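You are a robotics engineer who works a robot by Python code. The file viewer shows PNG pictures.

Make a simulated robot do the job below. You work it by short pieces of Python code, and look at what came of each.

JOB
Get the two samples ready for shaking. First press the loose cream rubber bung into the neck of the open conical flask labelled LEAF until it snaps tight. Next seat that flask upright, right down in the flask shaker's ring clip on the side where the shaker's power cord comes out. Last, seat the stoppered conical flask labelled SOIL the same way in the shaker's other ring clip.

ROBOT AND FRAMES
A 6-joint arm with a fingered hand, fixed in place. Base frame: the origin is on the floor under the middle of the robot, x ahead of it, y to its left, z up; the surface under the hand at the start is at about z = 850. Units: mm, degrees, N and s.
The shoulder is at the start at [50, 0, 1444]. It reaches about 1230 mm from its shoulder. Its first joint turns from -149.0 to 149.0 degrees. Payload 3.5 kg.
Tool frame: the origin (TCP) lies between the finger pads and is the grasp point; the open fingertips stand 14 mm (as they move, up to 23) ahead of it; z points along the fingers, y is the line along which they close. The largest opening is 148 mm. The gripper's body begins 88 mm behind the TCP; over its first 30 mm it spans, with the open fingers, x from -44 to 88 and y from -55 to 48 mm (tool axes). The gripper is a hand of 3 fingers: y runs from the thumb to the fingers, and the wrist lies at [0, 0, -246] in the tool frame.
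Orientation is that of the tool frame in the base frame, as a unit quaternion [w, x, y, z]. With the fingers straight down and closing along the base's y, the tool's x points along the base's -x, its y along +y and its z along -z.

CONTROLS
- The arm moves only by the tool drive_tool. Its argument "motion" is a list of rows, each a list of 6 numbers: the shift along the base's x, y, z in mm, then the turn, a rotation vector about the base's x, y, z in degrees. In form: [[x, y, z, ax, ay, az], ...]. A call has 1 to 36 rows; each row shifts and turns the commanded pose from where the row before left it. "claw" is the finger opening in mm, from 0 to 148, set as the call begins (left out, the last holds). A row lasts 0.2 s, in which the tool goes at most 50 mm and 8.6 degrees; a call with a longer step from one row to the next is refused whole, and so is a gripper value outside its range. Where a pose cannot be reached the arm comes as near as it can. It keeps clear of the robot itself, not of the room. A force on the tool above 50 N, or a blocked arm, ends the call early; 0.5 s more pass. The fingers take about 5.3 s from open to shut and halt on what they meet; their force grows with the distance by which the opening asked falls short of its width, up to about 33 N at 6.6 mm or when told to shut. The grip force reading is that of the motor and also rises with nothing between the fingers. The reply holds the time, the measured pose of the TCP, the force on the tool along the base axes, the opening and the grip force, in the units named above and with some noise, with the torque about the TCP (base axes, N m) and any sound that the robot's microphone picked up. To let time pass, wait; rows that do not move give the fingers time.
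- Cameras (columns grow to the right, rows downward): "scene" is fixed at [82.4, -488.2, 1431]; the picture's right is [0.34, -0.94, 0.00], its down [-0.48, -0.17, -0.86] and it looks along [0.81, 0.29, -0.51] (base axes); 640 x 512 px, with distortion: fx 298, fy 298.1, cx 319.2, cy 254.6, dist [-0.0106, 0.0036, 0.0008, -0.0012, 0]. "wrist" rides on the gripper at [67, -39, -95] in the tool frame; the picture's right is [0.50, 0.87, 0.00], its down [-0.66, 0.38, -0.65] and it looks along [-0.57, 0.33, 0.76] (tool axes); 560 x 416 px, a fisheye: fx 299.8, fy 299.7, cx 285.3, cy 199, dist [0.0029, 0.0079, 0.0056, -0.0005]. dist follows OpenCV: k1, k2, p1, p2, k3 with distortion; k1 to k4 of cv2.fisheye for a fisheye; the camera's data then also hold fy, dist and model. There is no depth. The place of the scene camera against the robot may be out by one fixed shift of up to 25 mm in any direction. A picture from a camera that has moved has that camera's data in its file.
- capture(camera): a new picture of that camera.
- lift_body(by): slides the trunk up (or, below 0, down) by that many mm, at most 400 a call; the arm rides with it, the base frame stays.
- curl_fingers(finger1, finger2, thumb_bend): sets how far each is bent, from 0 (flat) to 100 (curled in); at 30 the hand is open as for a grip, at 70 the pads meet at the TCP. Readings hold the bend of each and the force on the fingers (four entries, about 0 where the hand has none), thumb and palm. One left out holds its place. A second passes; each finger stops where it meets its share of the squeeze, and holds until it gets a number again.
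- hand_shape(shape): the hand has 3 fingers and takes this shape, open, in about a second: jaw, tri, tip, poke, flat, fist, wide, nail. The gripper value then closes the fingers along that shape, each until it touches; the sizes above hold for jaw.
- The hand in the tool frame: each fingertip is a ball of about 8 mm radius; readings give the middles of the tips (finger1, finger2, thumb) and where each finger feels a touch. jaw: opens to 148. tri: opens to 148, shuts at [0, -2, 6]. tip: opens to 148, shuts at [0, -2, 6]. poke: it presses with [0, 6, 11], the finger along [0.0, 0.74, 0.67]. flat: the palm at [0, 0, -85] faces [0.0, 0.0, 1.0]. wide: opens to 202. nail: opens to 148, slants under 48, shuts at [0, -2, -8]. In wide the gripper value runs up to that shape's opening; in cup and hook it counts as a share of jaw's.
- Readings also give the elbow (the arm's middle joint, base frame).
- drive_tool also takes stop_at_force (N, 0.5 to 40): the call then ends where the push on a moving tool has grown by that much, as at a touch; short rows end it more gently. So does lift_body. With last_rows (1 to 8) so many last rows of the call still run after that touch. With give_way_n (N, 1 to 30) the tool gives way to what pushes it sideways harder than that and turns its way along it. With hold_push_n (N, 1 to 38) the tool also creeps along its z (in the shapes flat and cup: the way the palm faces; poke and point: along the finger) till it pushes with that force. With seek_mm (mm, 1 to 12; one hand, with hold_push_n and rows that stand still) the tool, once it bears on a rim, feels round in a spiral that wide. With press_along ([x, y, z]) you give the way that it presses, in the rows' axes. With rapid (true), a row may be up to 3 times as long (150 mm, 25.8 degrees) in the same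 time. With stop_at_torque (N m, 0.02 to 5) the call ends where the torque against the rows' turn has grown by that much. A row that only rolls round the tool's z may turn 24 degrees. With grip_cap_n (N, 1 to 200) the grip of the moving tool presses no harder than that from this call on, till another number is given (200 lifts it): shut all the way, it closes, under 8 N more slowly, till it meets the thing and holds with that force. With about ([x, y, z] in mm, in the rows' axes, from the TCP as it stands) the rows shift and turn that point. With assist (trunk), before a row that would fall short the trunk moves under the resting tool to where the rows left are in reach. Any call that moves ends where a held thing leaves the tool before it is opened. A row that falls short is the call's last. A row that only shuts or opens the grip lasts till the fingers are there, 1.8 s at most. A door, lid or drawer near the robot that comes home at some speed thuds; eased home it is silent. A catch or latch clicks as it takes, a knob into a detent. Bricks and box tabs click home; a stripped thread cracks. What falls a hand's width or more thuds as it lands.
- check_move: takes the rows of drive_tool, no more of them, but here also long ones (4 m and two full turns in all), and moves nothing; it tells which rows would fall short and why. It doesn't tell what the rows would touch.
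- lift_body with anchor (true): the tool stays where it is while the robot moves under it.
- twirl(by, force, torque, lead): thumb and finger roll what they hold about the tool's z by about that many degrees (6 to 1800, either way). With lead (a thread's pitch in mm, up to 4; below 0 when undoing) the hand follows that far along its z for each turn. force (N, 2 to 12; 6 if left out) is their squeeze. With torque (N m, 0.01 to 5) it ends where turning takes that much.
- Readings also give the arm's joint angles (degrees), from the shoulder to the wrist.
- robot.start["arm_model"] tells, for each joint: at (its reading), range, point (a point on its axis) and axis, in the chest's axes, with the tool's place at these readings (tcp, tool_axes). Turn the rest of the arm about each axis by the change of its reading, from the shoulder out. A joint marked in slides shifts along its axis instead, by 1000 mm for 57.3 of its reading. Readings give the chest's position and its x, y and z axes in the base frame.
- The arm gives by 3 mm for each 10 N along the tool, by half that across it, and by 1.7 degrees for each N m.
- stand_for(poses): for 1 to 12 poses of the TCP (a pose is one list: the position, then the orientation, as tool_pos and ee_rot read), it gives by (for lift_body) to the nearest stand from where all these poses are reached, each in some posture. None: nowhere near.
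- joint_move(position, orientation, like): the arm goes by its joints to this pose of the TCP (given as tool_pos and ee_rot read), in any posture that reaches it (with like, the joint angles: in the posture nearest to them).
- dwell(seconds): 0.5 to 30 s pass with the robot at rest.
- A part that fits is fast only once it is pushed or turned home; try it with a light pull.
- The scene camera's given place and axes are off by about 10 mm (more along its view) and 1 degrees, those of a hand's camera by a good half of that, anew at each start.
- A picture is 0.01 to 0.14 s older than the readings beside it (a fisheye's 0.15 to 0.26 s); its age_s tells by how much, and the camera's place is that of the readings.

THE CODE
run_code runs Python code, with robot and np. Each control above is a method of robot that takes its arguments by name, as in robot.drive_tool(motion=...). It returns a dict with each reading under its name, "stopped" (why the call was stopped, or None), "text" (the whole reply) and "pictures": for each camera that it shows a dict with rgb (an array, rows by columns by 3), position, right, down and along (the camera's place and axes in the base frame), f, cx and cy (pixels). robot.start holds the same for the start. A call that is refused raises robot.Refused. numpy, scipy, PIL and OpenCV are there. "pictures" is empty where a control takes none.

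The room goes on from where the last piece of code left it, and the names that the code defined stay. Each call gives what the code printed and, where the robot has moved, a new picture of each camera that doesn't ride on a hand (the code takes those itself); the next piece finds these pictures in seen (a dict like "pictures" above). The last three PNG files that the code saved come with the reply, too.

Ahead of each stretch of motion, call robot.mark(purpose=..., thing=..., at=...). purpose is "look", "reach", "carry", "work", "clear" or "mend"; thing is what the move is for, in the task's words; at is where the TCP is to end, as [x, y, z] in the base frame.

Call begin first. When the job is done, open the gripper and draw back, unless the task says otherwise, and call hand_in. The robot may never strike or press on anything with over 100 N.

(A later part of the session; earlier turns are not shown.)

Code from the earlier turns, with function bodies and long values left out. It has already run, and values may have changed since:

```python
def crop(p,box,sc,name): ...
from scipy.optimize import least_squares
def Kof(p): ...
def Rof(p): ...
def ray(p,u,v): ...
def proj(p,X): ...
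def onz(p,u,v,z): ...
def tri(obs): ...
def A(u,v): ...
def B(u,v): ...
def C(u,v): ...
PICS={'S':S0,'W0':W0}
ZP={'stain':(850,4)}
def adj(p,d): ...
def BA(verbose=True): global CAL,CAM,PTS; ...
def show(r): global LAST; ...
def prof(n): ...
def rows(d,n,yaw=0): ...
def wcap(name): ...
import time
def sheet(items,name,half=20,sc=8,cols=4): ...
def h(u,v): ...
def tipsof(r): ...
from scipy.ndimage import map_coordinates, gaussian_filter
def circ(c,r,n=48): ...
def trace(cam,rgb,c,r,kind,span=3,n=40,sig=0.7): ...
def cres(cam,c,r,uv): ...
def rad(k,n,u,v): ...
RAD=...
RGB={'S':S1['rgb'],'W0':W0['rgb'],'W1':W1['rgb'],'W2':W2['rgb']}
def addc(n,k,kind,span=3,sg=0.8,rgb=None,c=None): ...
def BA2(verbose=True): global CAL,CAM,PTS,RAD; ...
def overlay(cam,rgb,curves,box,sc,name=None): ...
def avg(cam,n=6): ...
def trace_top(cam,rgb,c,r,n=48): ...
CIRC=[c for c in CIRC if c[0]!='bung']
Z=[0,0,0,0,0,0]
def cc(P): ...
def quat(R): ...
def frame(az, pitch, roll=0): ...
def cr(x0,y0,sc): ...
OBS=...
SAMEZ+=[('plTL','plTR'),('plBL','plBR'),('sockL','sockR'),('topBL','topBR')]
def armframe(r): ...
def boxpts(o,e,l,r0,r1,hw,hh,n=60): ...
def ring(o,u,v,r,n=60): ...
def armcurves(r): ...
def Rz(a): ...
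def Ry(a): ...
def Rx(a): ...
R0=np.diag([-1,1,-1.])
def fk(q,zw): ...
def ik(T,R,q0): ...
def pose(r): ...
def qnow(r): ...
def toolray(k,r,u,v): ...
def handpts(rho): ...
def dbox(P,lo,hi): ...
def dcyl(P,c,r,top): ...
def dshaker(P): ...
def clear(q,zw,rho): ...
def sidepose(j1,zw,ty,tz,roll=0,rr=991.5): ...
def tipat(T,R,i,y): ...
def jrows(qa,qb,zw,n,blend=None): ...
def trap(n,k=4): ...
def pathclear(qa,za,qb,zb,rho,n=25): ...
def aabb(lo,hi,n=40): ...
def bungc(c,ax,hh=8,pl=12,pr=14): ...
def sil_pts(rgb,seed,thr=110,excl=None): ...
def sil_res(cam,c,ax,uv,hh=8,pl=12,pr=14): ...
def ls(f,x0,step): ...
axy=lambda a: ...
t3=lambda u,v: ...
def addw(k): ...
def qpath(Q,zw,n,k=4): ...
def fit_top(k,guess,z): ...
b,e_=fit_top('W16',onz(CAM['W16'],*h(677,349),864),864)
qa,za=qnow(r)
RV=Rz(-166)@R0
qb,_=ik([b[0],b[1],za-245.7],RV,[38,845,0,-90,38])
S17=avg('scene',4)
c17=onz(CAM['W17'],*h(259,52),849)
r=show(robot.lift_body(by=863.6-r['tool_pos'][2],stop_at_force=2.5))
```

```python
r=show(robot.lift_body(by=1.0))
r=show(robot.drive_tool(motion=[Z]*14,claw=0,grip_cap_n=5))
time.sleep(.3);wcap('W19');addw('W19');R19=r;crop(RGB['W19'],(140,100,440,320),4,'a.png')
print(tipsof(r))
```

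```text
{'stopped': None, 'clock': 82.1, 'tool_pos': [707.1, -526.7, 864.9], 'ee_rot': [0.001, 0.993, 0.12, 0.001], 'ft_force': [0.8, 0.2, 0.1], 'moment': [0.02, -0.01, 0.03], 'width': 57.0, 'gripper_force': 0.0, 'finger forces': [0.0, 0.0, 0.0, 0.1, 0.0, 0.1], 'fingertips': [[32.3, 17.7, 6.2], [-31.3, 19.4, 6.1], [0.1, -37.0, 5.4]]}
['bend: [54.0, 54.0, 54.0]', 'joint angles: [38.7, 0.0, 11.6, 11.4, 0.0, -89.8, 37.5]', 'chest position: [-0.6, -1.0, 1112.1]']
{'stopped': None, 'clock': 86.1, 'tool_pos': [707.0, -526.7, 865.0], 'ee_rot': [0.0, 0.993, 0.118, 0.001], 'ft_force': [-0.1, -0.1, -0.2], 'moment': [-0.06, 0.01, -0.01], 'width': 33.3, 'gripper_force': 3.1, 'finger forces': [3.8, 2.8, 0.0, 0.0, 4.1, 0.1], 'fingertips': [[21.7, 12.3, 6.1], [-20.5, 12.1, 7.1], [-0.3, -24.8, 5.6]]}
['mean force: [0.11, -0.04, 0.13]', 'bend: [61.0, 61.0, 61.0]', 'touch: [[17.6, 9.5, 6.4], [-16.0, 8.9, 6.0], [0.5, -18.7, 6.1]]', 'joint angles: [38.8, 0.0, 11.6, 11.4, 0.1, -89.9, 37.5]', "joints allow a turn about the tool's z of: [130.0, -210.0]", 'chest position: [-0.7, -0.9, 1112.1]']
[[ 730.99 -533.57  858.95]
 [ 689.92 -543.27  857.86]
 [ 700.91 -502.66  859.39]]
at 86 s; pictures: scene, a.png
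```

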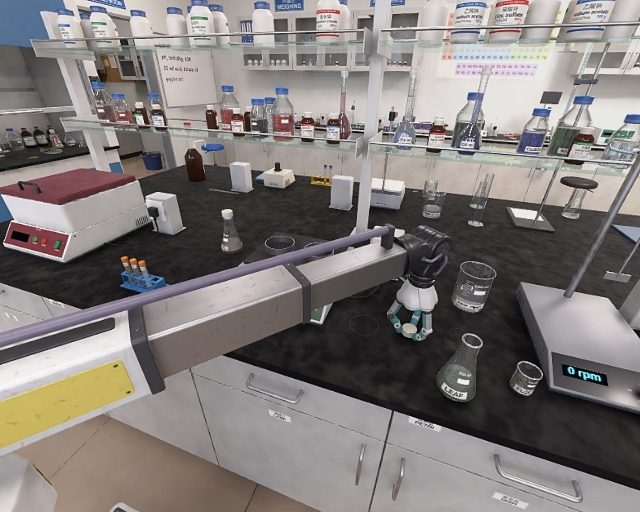

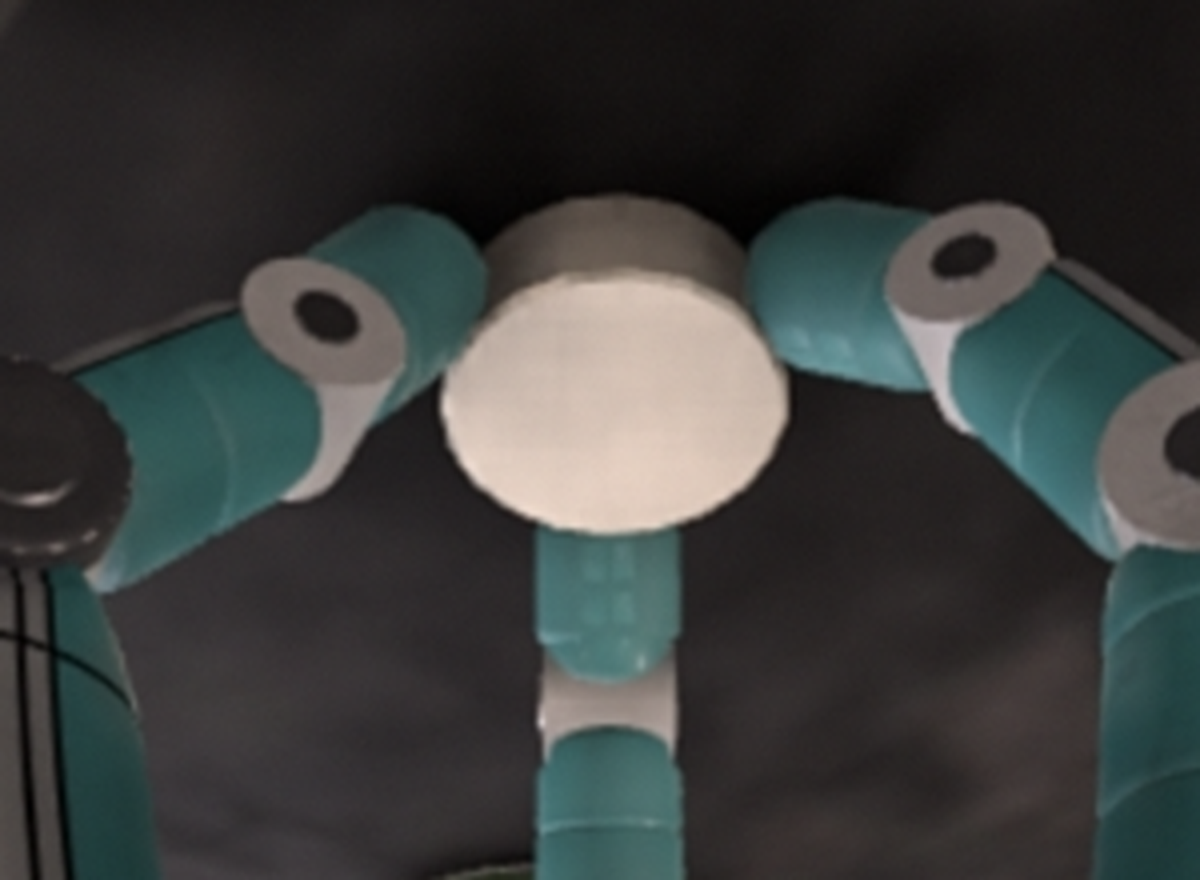

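```python
robot.mark(purpose='carry',thing='cream rubber bung',at=[576.5,-636,1005])
r=show(robot.lift_body(by=8))
r=show(robot.dwell(seconds=0.8))
wcap('W20');addw('W20');R20=r;crop(RGB['W20'],(140,100,440,320),4,'a.png')
```

```text
{'stopped': None, 'clock': 86.8, 'tool_pos': [707.5, -526.3, 874.2], 'ee_rot': [0.0, 0.993, 0.12, 0.001], 'ft_force': [0.3, 0.0, 0.8], 'moment': [-0.02, 0.02, -0.03], 'width': 33.4, 'gripper_force': 3.1, 'finger forces': [3.7, 2.8, 0.0, 0.0, 4.2, 0.1], 'fingertips': [[21.7, 12.3, 6.1], [-20.5, 12.1, 7.1], [-0.3, -24.8, 5.6]]}
['bend: [61.0, 61.0, 61.0]', 'touch: [[17.3, 10.5, 6.0], [-15.8, 9.0, 5.5], [-0.1, -19.3, 5.7]]', 'joint angles: [38.8, 0.0, 11.6, 11.4, 0.1, -89.9, 37.5]', 'chest position: [-0.3, -0.6, 1119.1]']
{'stopped': None, 'clock': 87.6, 'tool_pos': [707.5, -526.4, 873.9], 'ee_rot': [0.0, 0.993, 0.12, 0.001], 'ft_force': [0.3, -0.6, 0.2], 'moment': [-0.01, -0.01, 0.0], 'width': 33.4, 'gripper_force': 3.3, 'finger forces': [3.8, 2.8, 0.0, 0.1, 4.2, 0.1], 'fingertips': [[21.7, 12.3, 6.1], [-20.5, 12.1, 7.1], [-0.3, -24.8, 5.6]]}
['mean force: [-0.11, 0.01, -0.32]', 'bend: [61.0, 61.0, 61.0]', 'touch: [[17.3, 10.7, 6.6], [-15.7, 9.4, 6.1], [0.4, -18.7, 5.6]]', 'joint angles: [38.8, 0.0, 11.6, 11.4, 0.1, -89.9, 37.5]', 'chest position: [-0.3, -0.6, 1118.8]']
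at 88 s; pictures: scene, a.png
```

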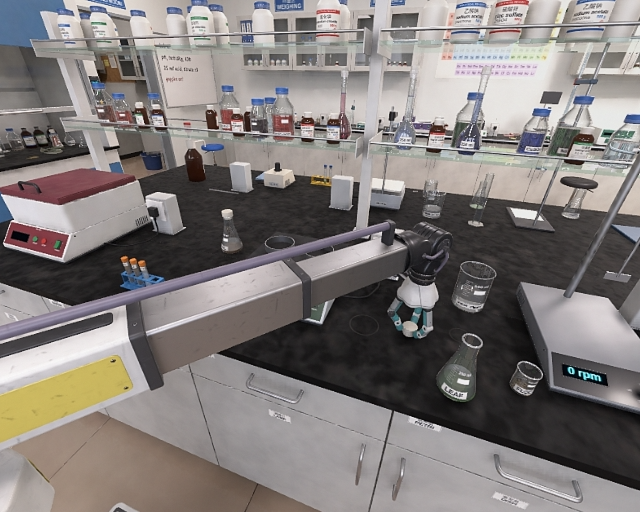

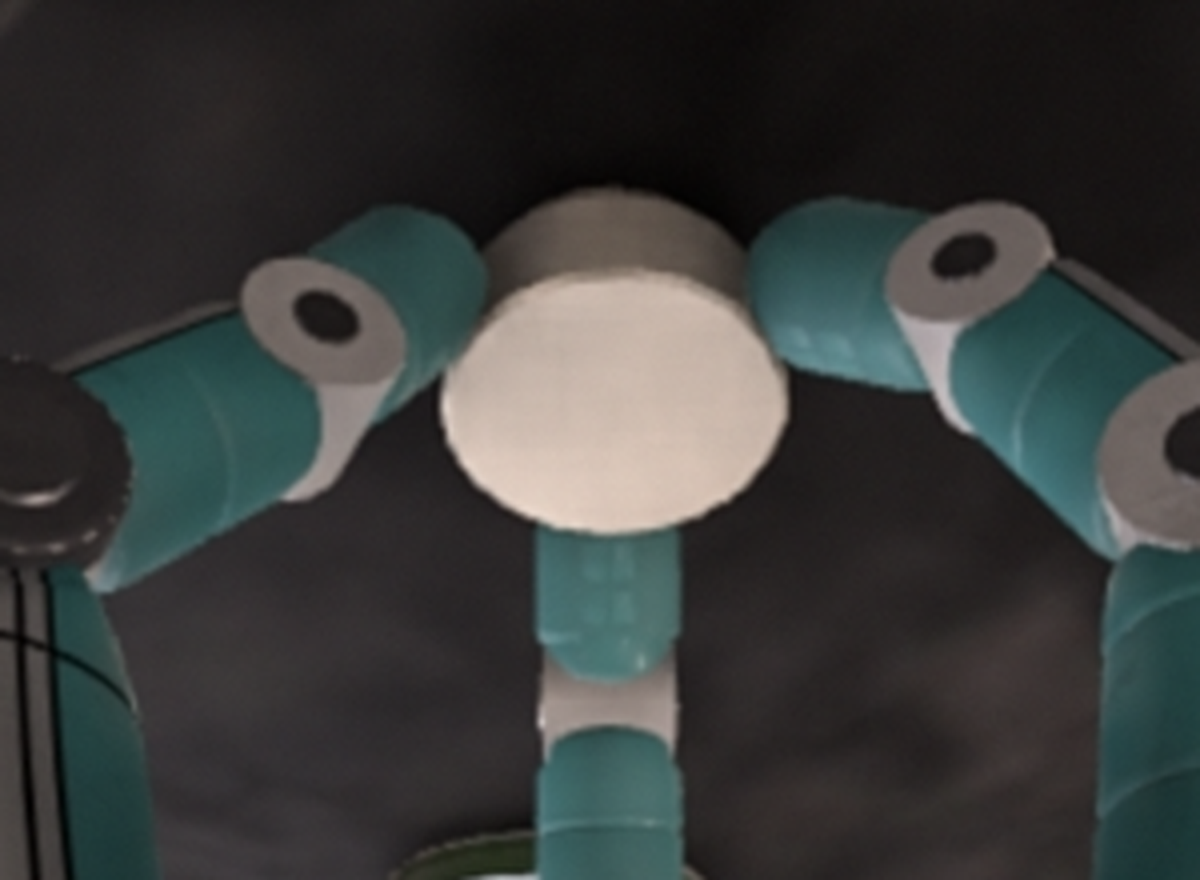

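```python
r=show(robot.lift_body(by=1048-r['tool_pos'][2]))
assert r['stopped'] is None
time.sleep(.3);wcap('W21');addw('W21');R21=r
r=show(robot.drive_tool(motion=rows([575.5-r['tool_pos'][0],-636-r['tool_pos'][1]],12)))
time.sleep(.4);wcap('W22');addw('W22');R22=r;S22=avg('scene',4)
T,R=pose(r)
overlay(CAM['W22'],RGB['W22'],[circ(PTS['mouth'],16.9),circ(T+[1,0,0],19)],(200,70,390,250),6,'a.png')
overlay(CAM['S'],S22,[circ(PTS['mouth'],16.9),circ(T+[1,0,0],19)],(430,280,520,410),8,'b.png')
overlay(CAM['W21'],RGB['W21'],[circ(PTS['mouth'],16.9)],(0,0,560,416),2,'c.png');
```

```text
{'stopped': None, 'clock': 89.9, 'tool_pos': [707.1, -528.1, 1049.7], 'ee_rot': [0.0, 0.993, 0.12, 0.001], 'ft_force': [0.3, 0.0, 0.7], 'moment': [-0.01, -0.01, 0.01], 'width': 33.3, 'gripper_force': 3.4, 'finger forces': [3.7, 2.4, 0.0, 0.1, 4.0, 0.1], 'fingertips': [[21.7, 12.3, 6.1], [-20.5, 12.1, 7.1], [-0.3, -24.8, 5.6]]}
['bend: [61.0, 61.0, 61.0]', 'touch: [[16.9, 9.6, 6.1], [-16.1, 9.4, 6.0], [0.2, -18.6, 6.7]]', 'joint angles: [38.8, 0.0, 11.6, 11.4, 0.1, -89.9, 37.5]', 'chest position: [-0.1, 0.1, 1295.3]']
{'stopped': None, 'clock': 92.9, 'tool_pos': [576.9, -636.6, 1047.3], 'ee_rot': [0.0, 0.993, 0.119, 0.001], 'ft_force': [0.3, 0.1, -0.6], 'moment': [-0.01, -0.02, 0.0], 'width': 33.6, 'gripper_force': 3.1, 'finger forces': [3.9, 2.6, 0.1, 0.0, 3.8, 0.1], 'fingertips': [[21.7, 12.3, 6.1], [-20.5, 12.1, 7.1], [-0.3, -24.8, 5.6]]}
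['bend: [61.0, 61.0, 61.0]', 'touch: [[16.4, 10.2, 6.8], [-16.0, 10.3, 6.3], [-0.1, -18.1, 6.1]]', 'joint angles: [50.4, 0.0, 11.1, 10.9, 0.1, -89.9, 25.9]', "joints allow a turn about the tool's z of: [140.0, -190.0]", 'chest position: [-0.3, -0.6, 1293.8]']
at 93 s; pictures: scene, a.png, b.png, c.png
```

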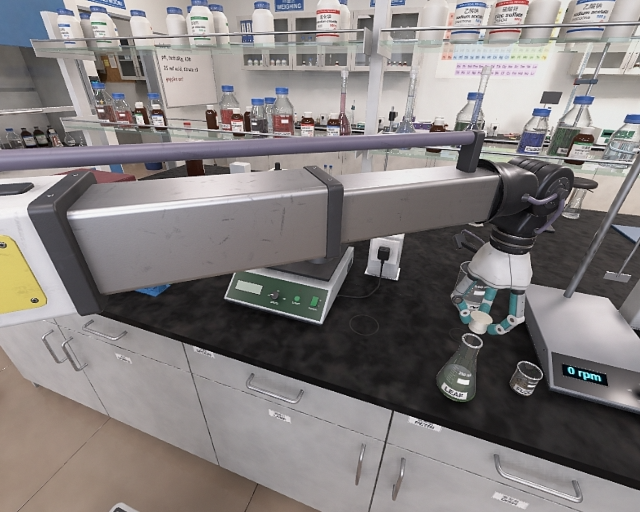

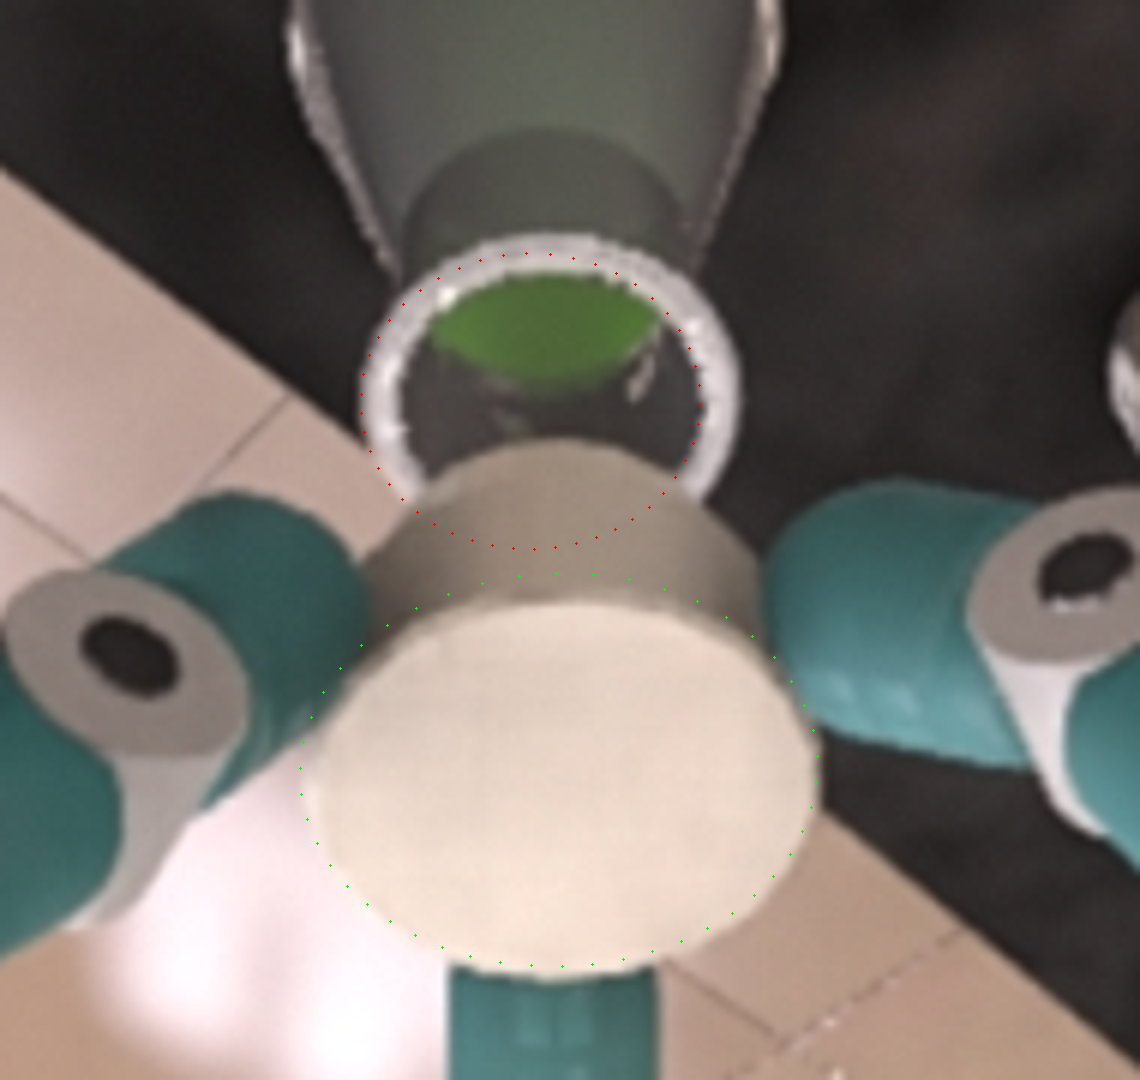

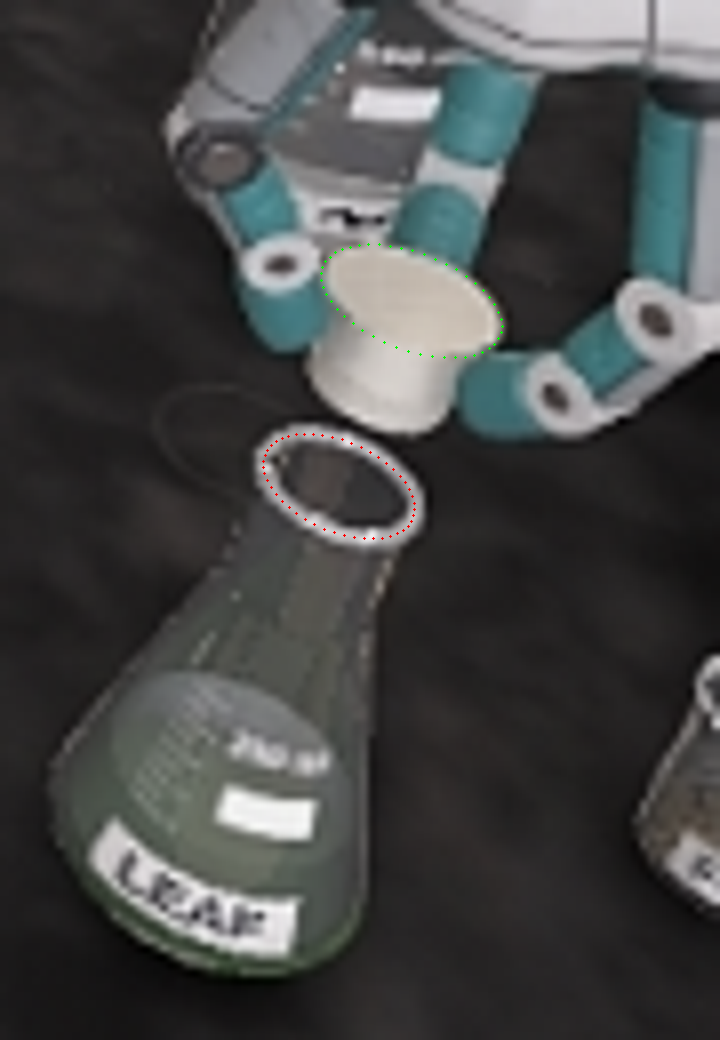

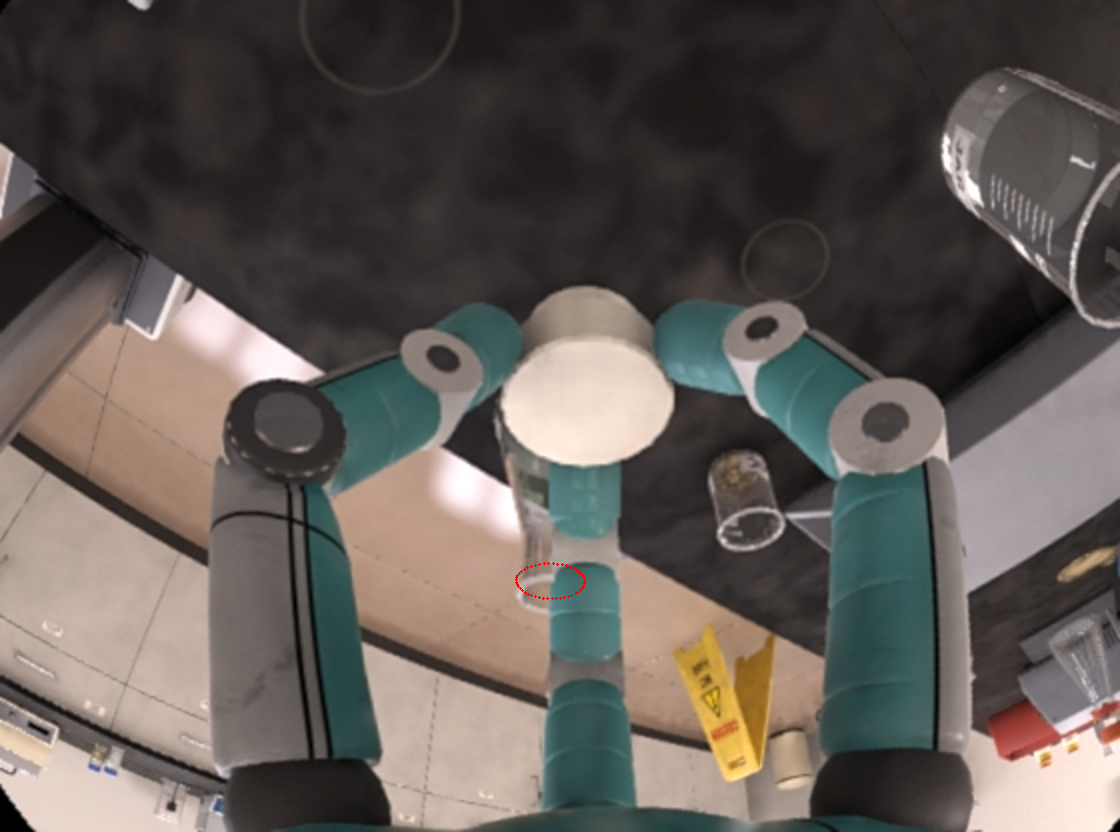

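```python
old=RGB['W22'].astype(float);wcap('W22');addw('W22');print(PICS['W22']['age_s'],abs(old-RGB['W22']).mean())
def trace_band(cam,rgb,c,r,angs,span=7):
    g=rgb.astype(float)[...,2];out=[]
    for a in np.radians(angs):
        s=np.arange(r-span,r+span,.1);X=np.array(c)+np.outer(s,[np.cos(a),np.sin(a),0]);Q=proj(cam,X);v=map_coordinates(g,[Q[:,1],Q[:,0]],order=1)
        i=np.where(v>135)[0]
        if len(i) and i[0]>0 and i[-1]<len(s)-1: out.append((Q[i[0]]+Q[i[-1]])/2)
    return np.array(out)
uv=trace_band(CAM['W22'],RGB['W22'],[577.9,-637.4,989],16.9,np.arange(44-120,44+100,8),4.5);print(len(uv))
uvS=[c[2] for c in CIRC if c[0]=='mouth' and c[1]=='S'][0]
def cfit(cam,uv,z):
    P=np.array([onz(cam,u,v,z) for u,v in uv]);f=least_squares(lambda x:np.hypot(P[:,0]-x[0],P[:,1]-x[1])-x[2],[*P.mean(0)[:2],19],loss='soft_l1',f_scale=.3);return f.x
for z in (985,987,989,991): print(z,cfit(CAM['W22'],uv,z),cfit(CAM['S'],uvS,z))
uvb=trace_top(CAM['W20'],RGB['W20'],pose(R20)[0]+[1,0,0],19)
for z in (1046,1047.3): print('bung',cfit(CAM['W22'],uvb,z))
```

```text
0.188 14.14542983058608
28
985 [ 576.36 -639.03   17.35] [ 581.21 -637.63   17.  ]
987 [ 577.12 -638.23   17.13] [ 578.92 -636.92   16.92]
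989 [ 577.89 -637.43   16.92] [ 576.63 -636.22   16.84]
991 [ 578.65 -636.63   16.7 ] [ 574.33 -635.52   16.77]
bung [ 575.99 -635.72   18.2 ]
bung [ 576.79 -634.92   17.97]
at 93 s; pictures: none, as the robot has not moved
```

```python
print(PICS['W22']['position'],old.mean(),RGB['W22'].mean())
overlay(CAM['W22'],RGB['W22'],[circ([577.7,-637.6,988.5],16.9),circ([577.7,-637.6,1046.5],19),[onz(CAM['W22'],u,v,1046) for u,v in uvb],circ([577.7,-637.6,1031.5],19),circ([577.7,-637.6,1019],14.5)],(200,70,390,250),6,'a.png');
```

```text
[ 632.7 -582.8 1143.2] 106.3686741643773 92.22357343177656
at 93 s; pictures: a.png
```

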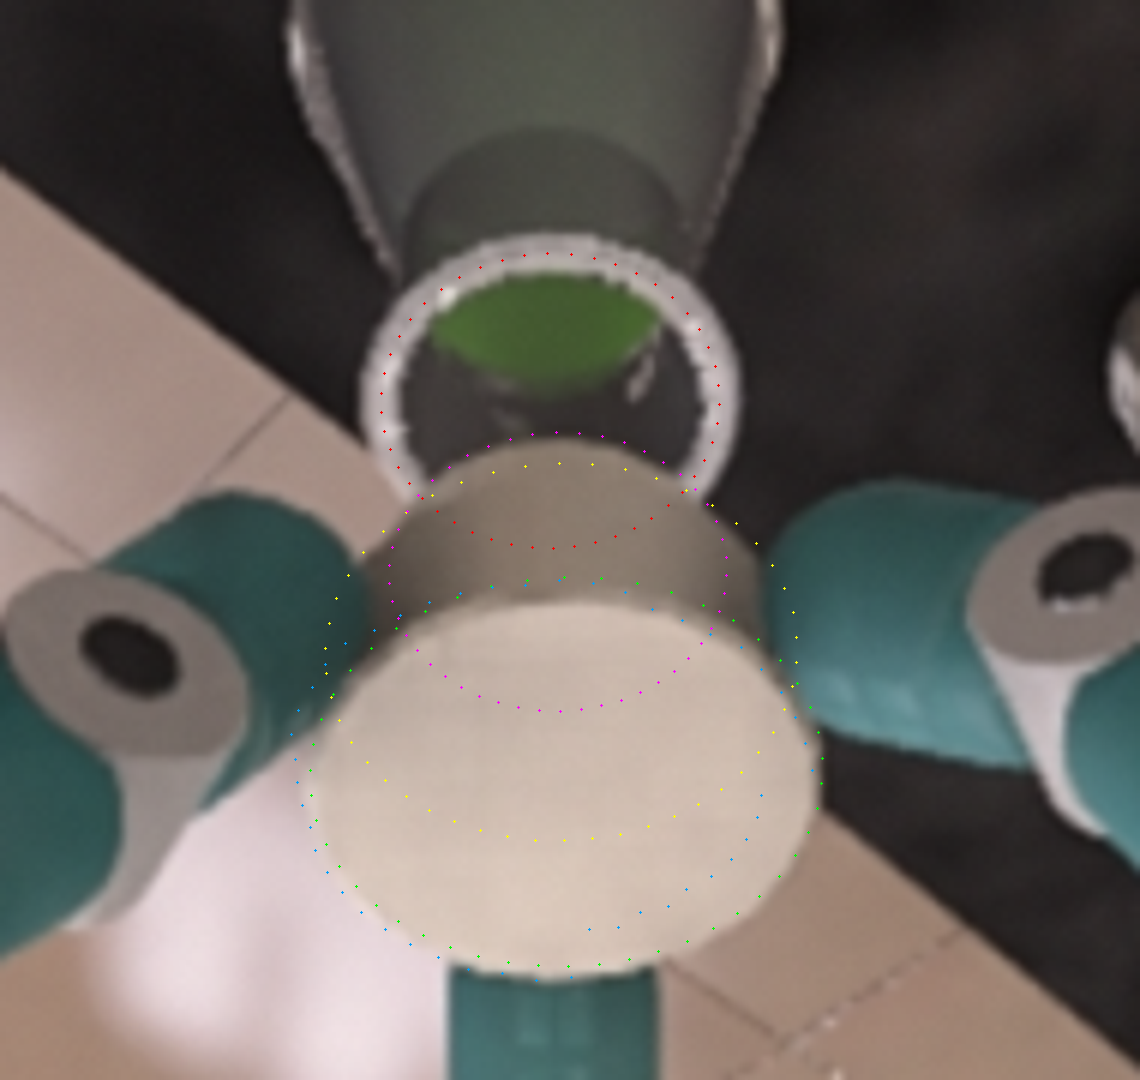

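```python
r=show(robot.lift_body(by=1003.5-R22['tool_pos'][2],stop_at_force=2))
time.sleep(.4);wcap('W23');wcap('W23');addw('W23');R23=r;S23=avg('scene',4)
MOUTH=np.array([577.7,-637.6,988.5])
overlay(CAM['W23'],RGB['W23'],[circ(MOUTH,18.8),circ(MOUTH+[0,0,17],19)],(200,70,390,250),6,'a.png')
crop(S23,(430,290,520,410),8,'b.png')
```

```text
{'stopped': 'the force on the tool changed by as much as was asked; the commanded pose is now the measured one', 'clock': 96.1, 'tool_pos': [576.0, -635.3, 1007.7], 'ee_rot': [0.0, 0.993, 0.12, 0.002], 'ft_force': [-0.7, 0.3, -0.7], 'moment': [0.03, 0.02, 0.0], 'width': 34.5, 'gripper_force': 3.9, 'finger forces': [4.2, 2.9, 0.1, 0.0, 4.2, 0.0], 'fingertips': [[22.0, 12.1, 6.2], [-22.7, 11.6, 6.1], [-0.3, -24.8, 5.6]]}
['bend: [61.0, 61.0, 61.0]', 'touch: [[15.8, 10.0, 6.9], [-15.7, 8.7, 5.9], [0.2, -19.5, 6.7]]', 'joint angles: [50.4, 0.0, 11.1, 10.9, 0.1, -89.9, 25.9]', 'chest position: [0.2, 0.7, 1253.2]', 'stopped: the force on the tool changed by as much as was asked; the commanded pose is now the measured one']
at 96 s; pictures: scene, a.png, b.png
```

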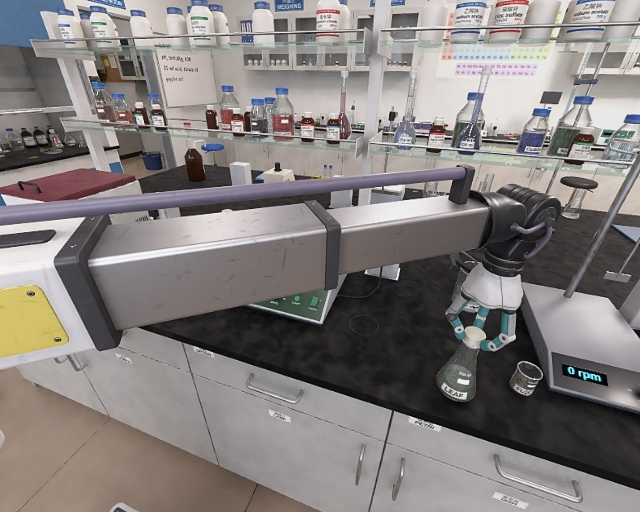

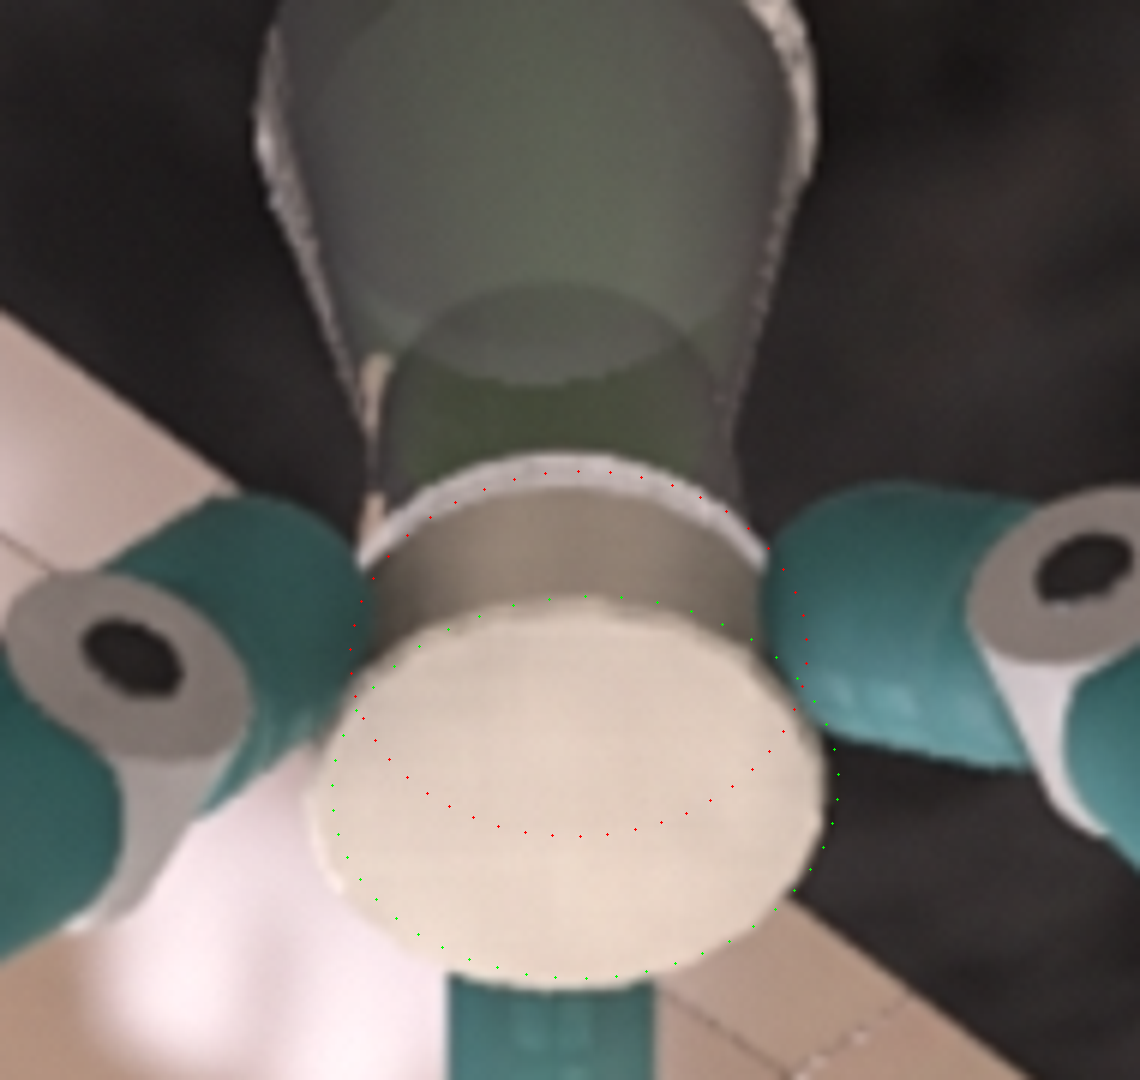

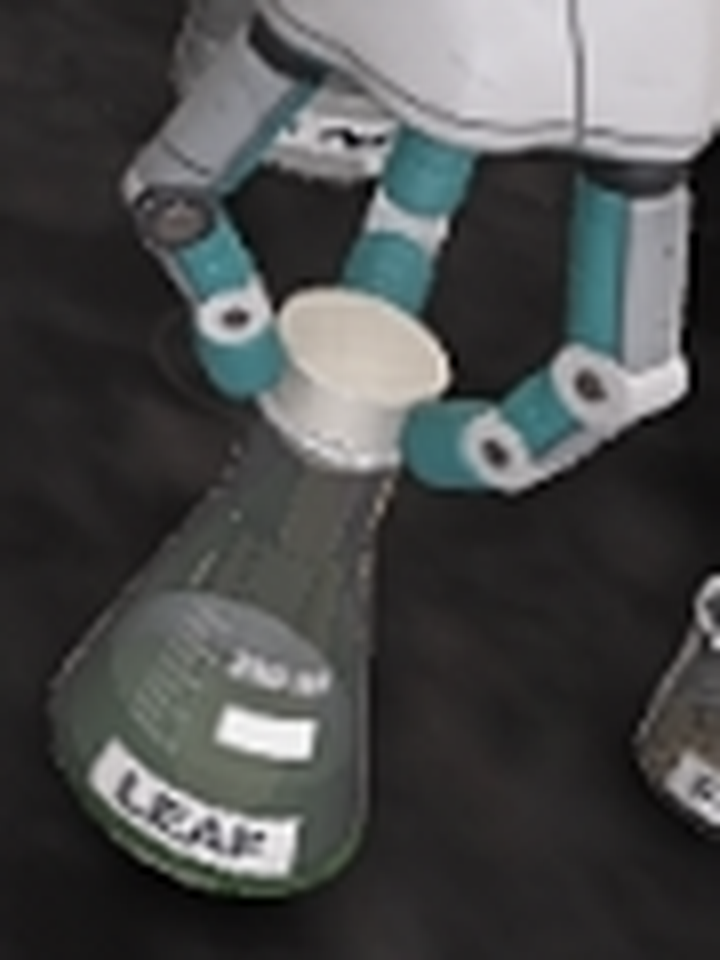

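```python
robot.mark(purpose='work',thing='press the cream rubber bung into the LEAF flask',at=[576.5,-636,918])
r=show(robot.drive_tool(motion=[Z],claw=82,grip_cap_n=8))
time.sleep(.4);wcap('W24');wcap('W24');addw('W24');R24=r;S24=avg('scene',4)
crop(RGB['W24'],(200,70,390,250),5,'a.png');crop(S24,(430,290,520,410),8,'b.png')
```

```text
{'stopped': None, 'clock': 97.9, 'tool_pos': [576.0, -635.3, 1007.7], 'ee_rot': [0.0, 0.993, 0.12, 0.001], 'ft_force': [0.5, 0.4, 0.6], 'moment': [0.0, 0.02, 0.02], 'width': 80.9, 'gripper_force': 0.1, 'finger forces': [0.0, 0.0, 0.0, 0.0, 0.0, 0.0], 'fingertips': [[42.2, 24.1, 6.2], [-41.8, 24.5, 6.1], [0.0, -49.0, 6.4]]}
['mean force: [0.04, -0.25, -0.11]', 'bend: [48.0, 48.0, 48.0]', 'joint angles: [50.4, 0.0, 11.1, 10.9, 0.1, -89.9, 25.9]', "joints allow a turn about the tool's z of: [140.0, -190.0]", 'chest position: [0.2, 0.7, 1253.2]']
at 98 s; pictures: scene, a.png, b.png
```

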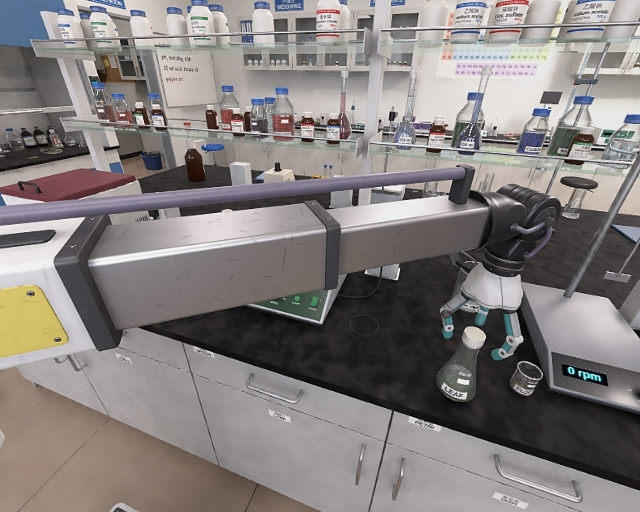

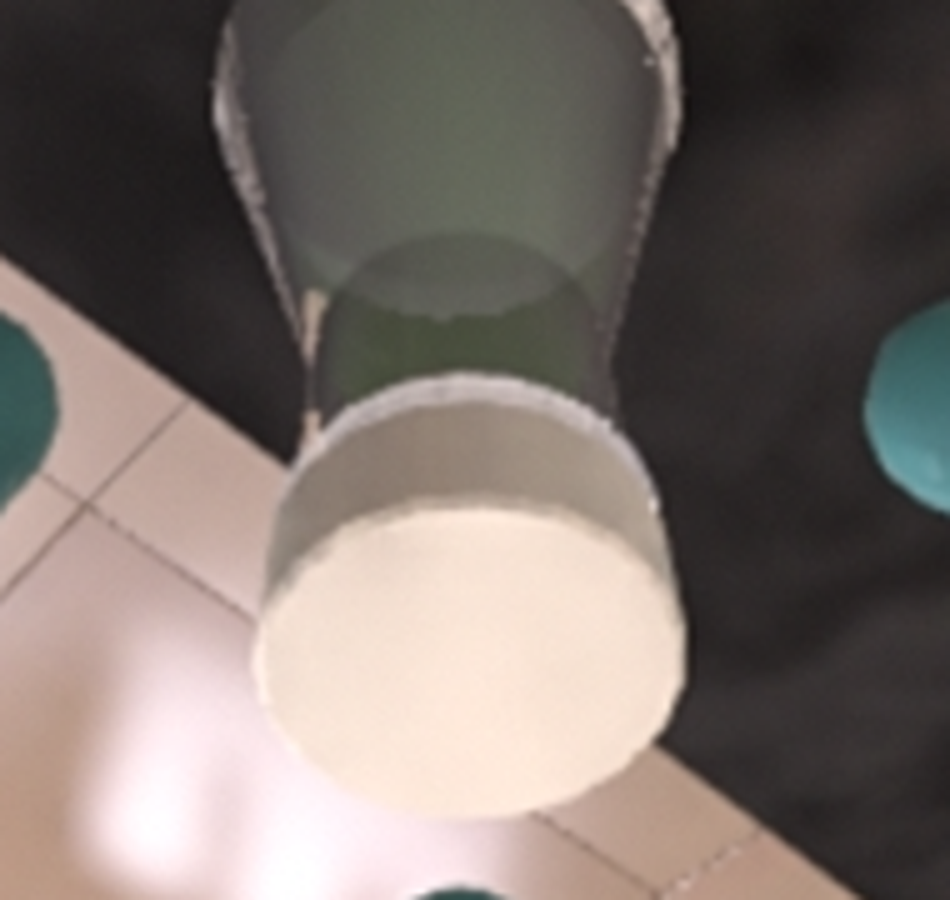

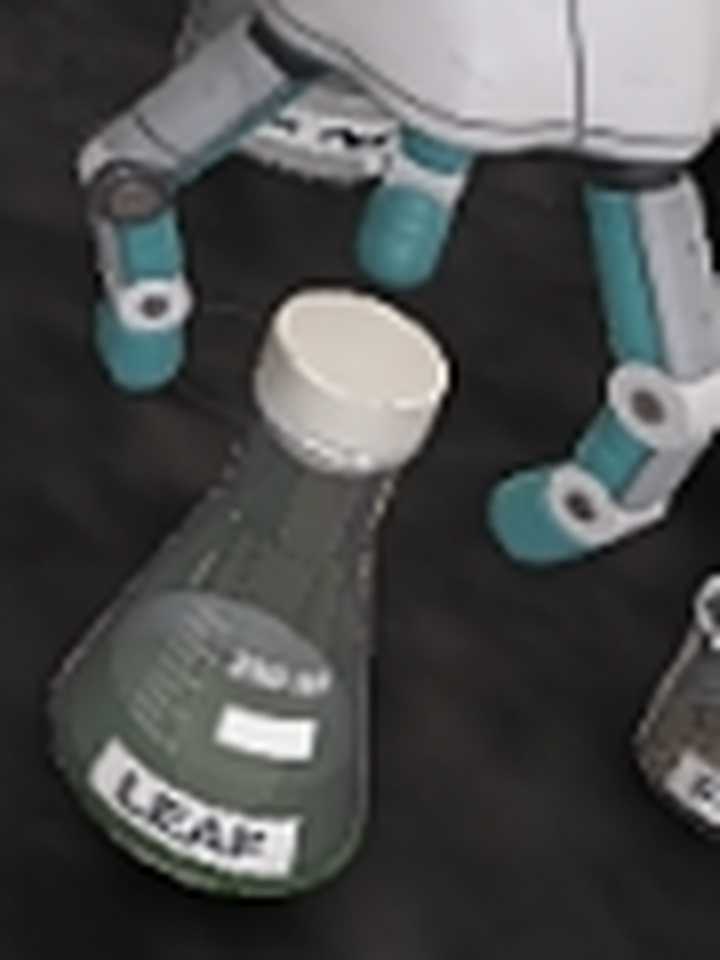

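```python
r=show(robot.lift_body(by=-98,stop_at_force=22))
time.sleep(.4);wcap('W25');wcap('W25');addw('W25');R25=r;S25=avg('scene',3)
crop(RGB['W25'],(0,0,560,416),2,'a.png');crop(S25,(420,280,530,410),7,'b.png')
```

```text
{'stopped': 'the force on the tool changed by as much as was asked; the commanded pose is now the measured one', 'clock': 104.1, 'tool_pos': [576.1, -635.3, 916.9], 'ee_rot': [0.0, 0.993, 0.12, 0.001], 'ft_force': [1.8, -0.3, 19.7], 'moment': [0.05, 0.12, 0.0], 'width': 81.2, 'gripper_force': 0.1, 'finger forces': [0.0, 0.0, 0.0, 0.0, 0.1, 19.7], 'fingertips': [[42.2, 24.1, 6.2], [-41.8, 24.5, 6.1], [0.0, -49.0, 6.4]]}
['bend: [48.0, 48.0, 48.0]', 'joint angles: [50.4, 0.0, 11.2, 10.9, 0.1, -90.1, 25.8]', 'chest position: [-0.6, 0.7, 1162.0]', 'heard: snap', 'stopped: the force on the tool changed by as much as was asked; the commanded pose is now the measured one']
at 104 s; pictures: scene, a.png, b.png
```

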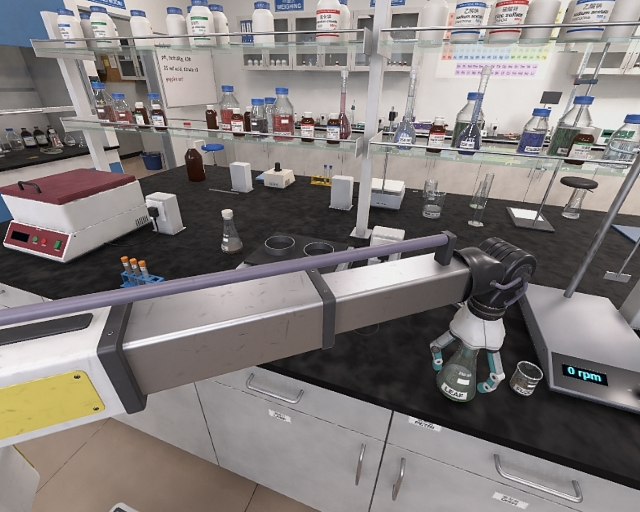

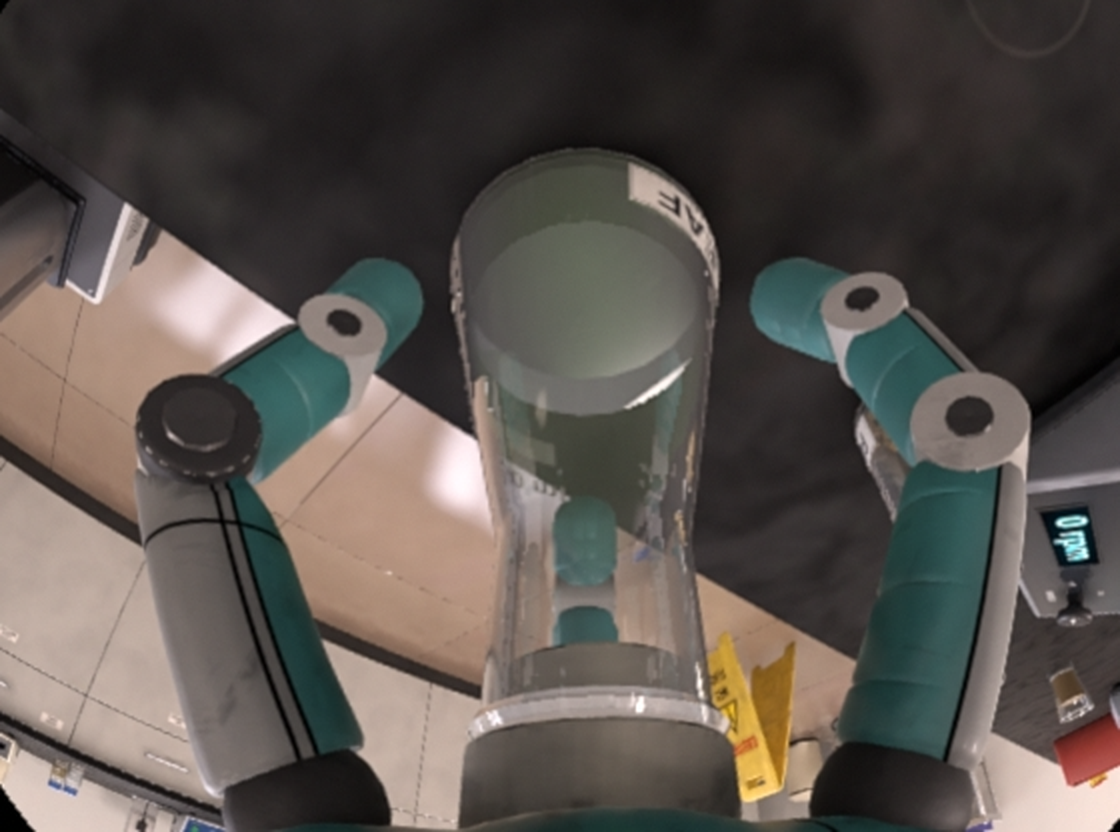

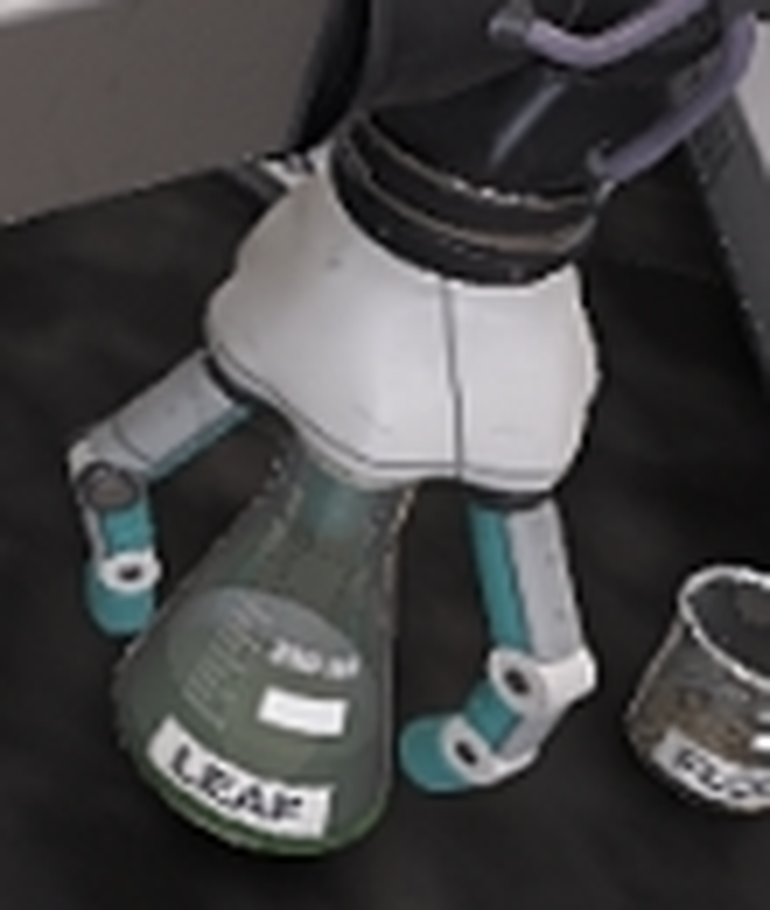

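```python
robot.mark(purpose='work',thing='light pull on the cream rubber bung',at=[576.3,-635.6,1008])
r=show(robot.lift_body(by=1002.5-R25['tool_pos'][2]))
time.sleep(.3);wcap('W26');wcap('W26');addw('W26');R26=r
r=show(robot.drive_tool(motion=[Z],claw=48,grip_cap_n=8))
r=show(robot.drive_tool(motion=[Z]*8,claw=0,grip_cap_n=5))
wcap('W27');addw('W27');R27=r
crop(RGB['W27'],(140,40,440,320),3,'a.png')
FL=np.array([576.8,-636.3])
PROF=[(0,36),(4,41),(10,42.5),(20,40.5),(60,29.5),(105,17),(137,17)]
overlay(CAM['W25'],RGB['W25'],[circ([*FL,849.3+z],rr,72) for z,rr in PROF],(200,50,390,416),4,'b.png');
```

```text
{'stopped': None, 'clock': 105.6, 'tool_pos': [575.7, -635.7, 1001.0], 'ee_rot': [0.0, 0.993, 0.12, 0.002], 'ft_force': [-0.2, 0.9, 0.0], 'moment': [0.01, 0.0, 0.0], 'width': 81.2, 'gripper_force': 0.1, 'finger forces': [0.0, 0.0, 0.0, 0.0, 0.0, 0.0], 'fingertips': [[42.2, 24.1, 6.2], [-41.8, 24.5, 6.1], [0.0, -49.0, 6.4]]}
['bend: [48.0, 48.0, 48.0]', 'joint angles: [50.4, 0.0, 11.1, 10.9, 0.1, -89.9, 25.8]', 'chest position: [-0.2, -0.2, 1246.4]']
{'stopped': None, 'clock': 107.1, 'tool_pos': [575.6, -635.7, 1001.1], 'ee_rot': [0.0, 0.993, 0.12, 0.002], 'ft_force': [-0.4, 0.0, 0.6], 'moment': [-0.01, -0.02, -0.01], 'width': 48.4, 'gripper_force': 0.1, 'finger forces': [0.0, 0.1, 0.1, 0.0, 0.1, 0.0], 'fingertips': [[28.4, 15.4, 5.9], [-28.3, 16.0, 5.4], [-0.1, -32.8, 6.5]]}
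['mean force: [-0.07, 0.15, -0.23]', 'bend: [57.0, 57.0, 57.0]', 'joint angles: [50.4, 0.0, 11.1, 10.9, 0.1, -89.9, 25.8]', "joints allow a turn about the tool's z of: [140.0, -190.0]", 'chest position: [-0.3, -0.2, 1246.4]']
{'stopped': None, 'clock': 109.7, 'tool_pos': [575.7, -635.7, 1001.1], 'ee_rot': [0.0, 0.993, 0.12, 0.002], 'ft_force': [-0.2, 1.1, 0.0], 'moment': [0.04, 0.02, 0.01], 'width': 33.5, 'gripper_force': 4.8, 'finger forces': [4.1, 3.3, 0.0, 0.0, 4.3, 0.0], 'fingertips': [[22.2, 13.1, 5.9], [-20.8, 12.4, 5.6], [-0.1, -23.0, 5.5]]}
['mean force: [0.08, 0.17, -0.02]', 'bend: [61.0, 61.0, 61.0]', 'touch: [[15.3, 10.0, 6.3], [-15.8, 9.7, 5.7], [0.0, -18.7, 5.7]]', 'joint angles: [50.4, 0.0, 11.1, 10.9, 0.1, -89.9, 25.8]', "joints allow a turn about the tool's z of: [140.0, -190.0]", 'chest position: [-0.2, -0.2, 1246.4]']
at 110 s; pictures: scene, a.png, b.png
```

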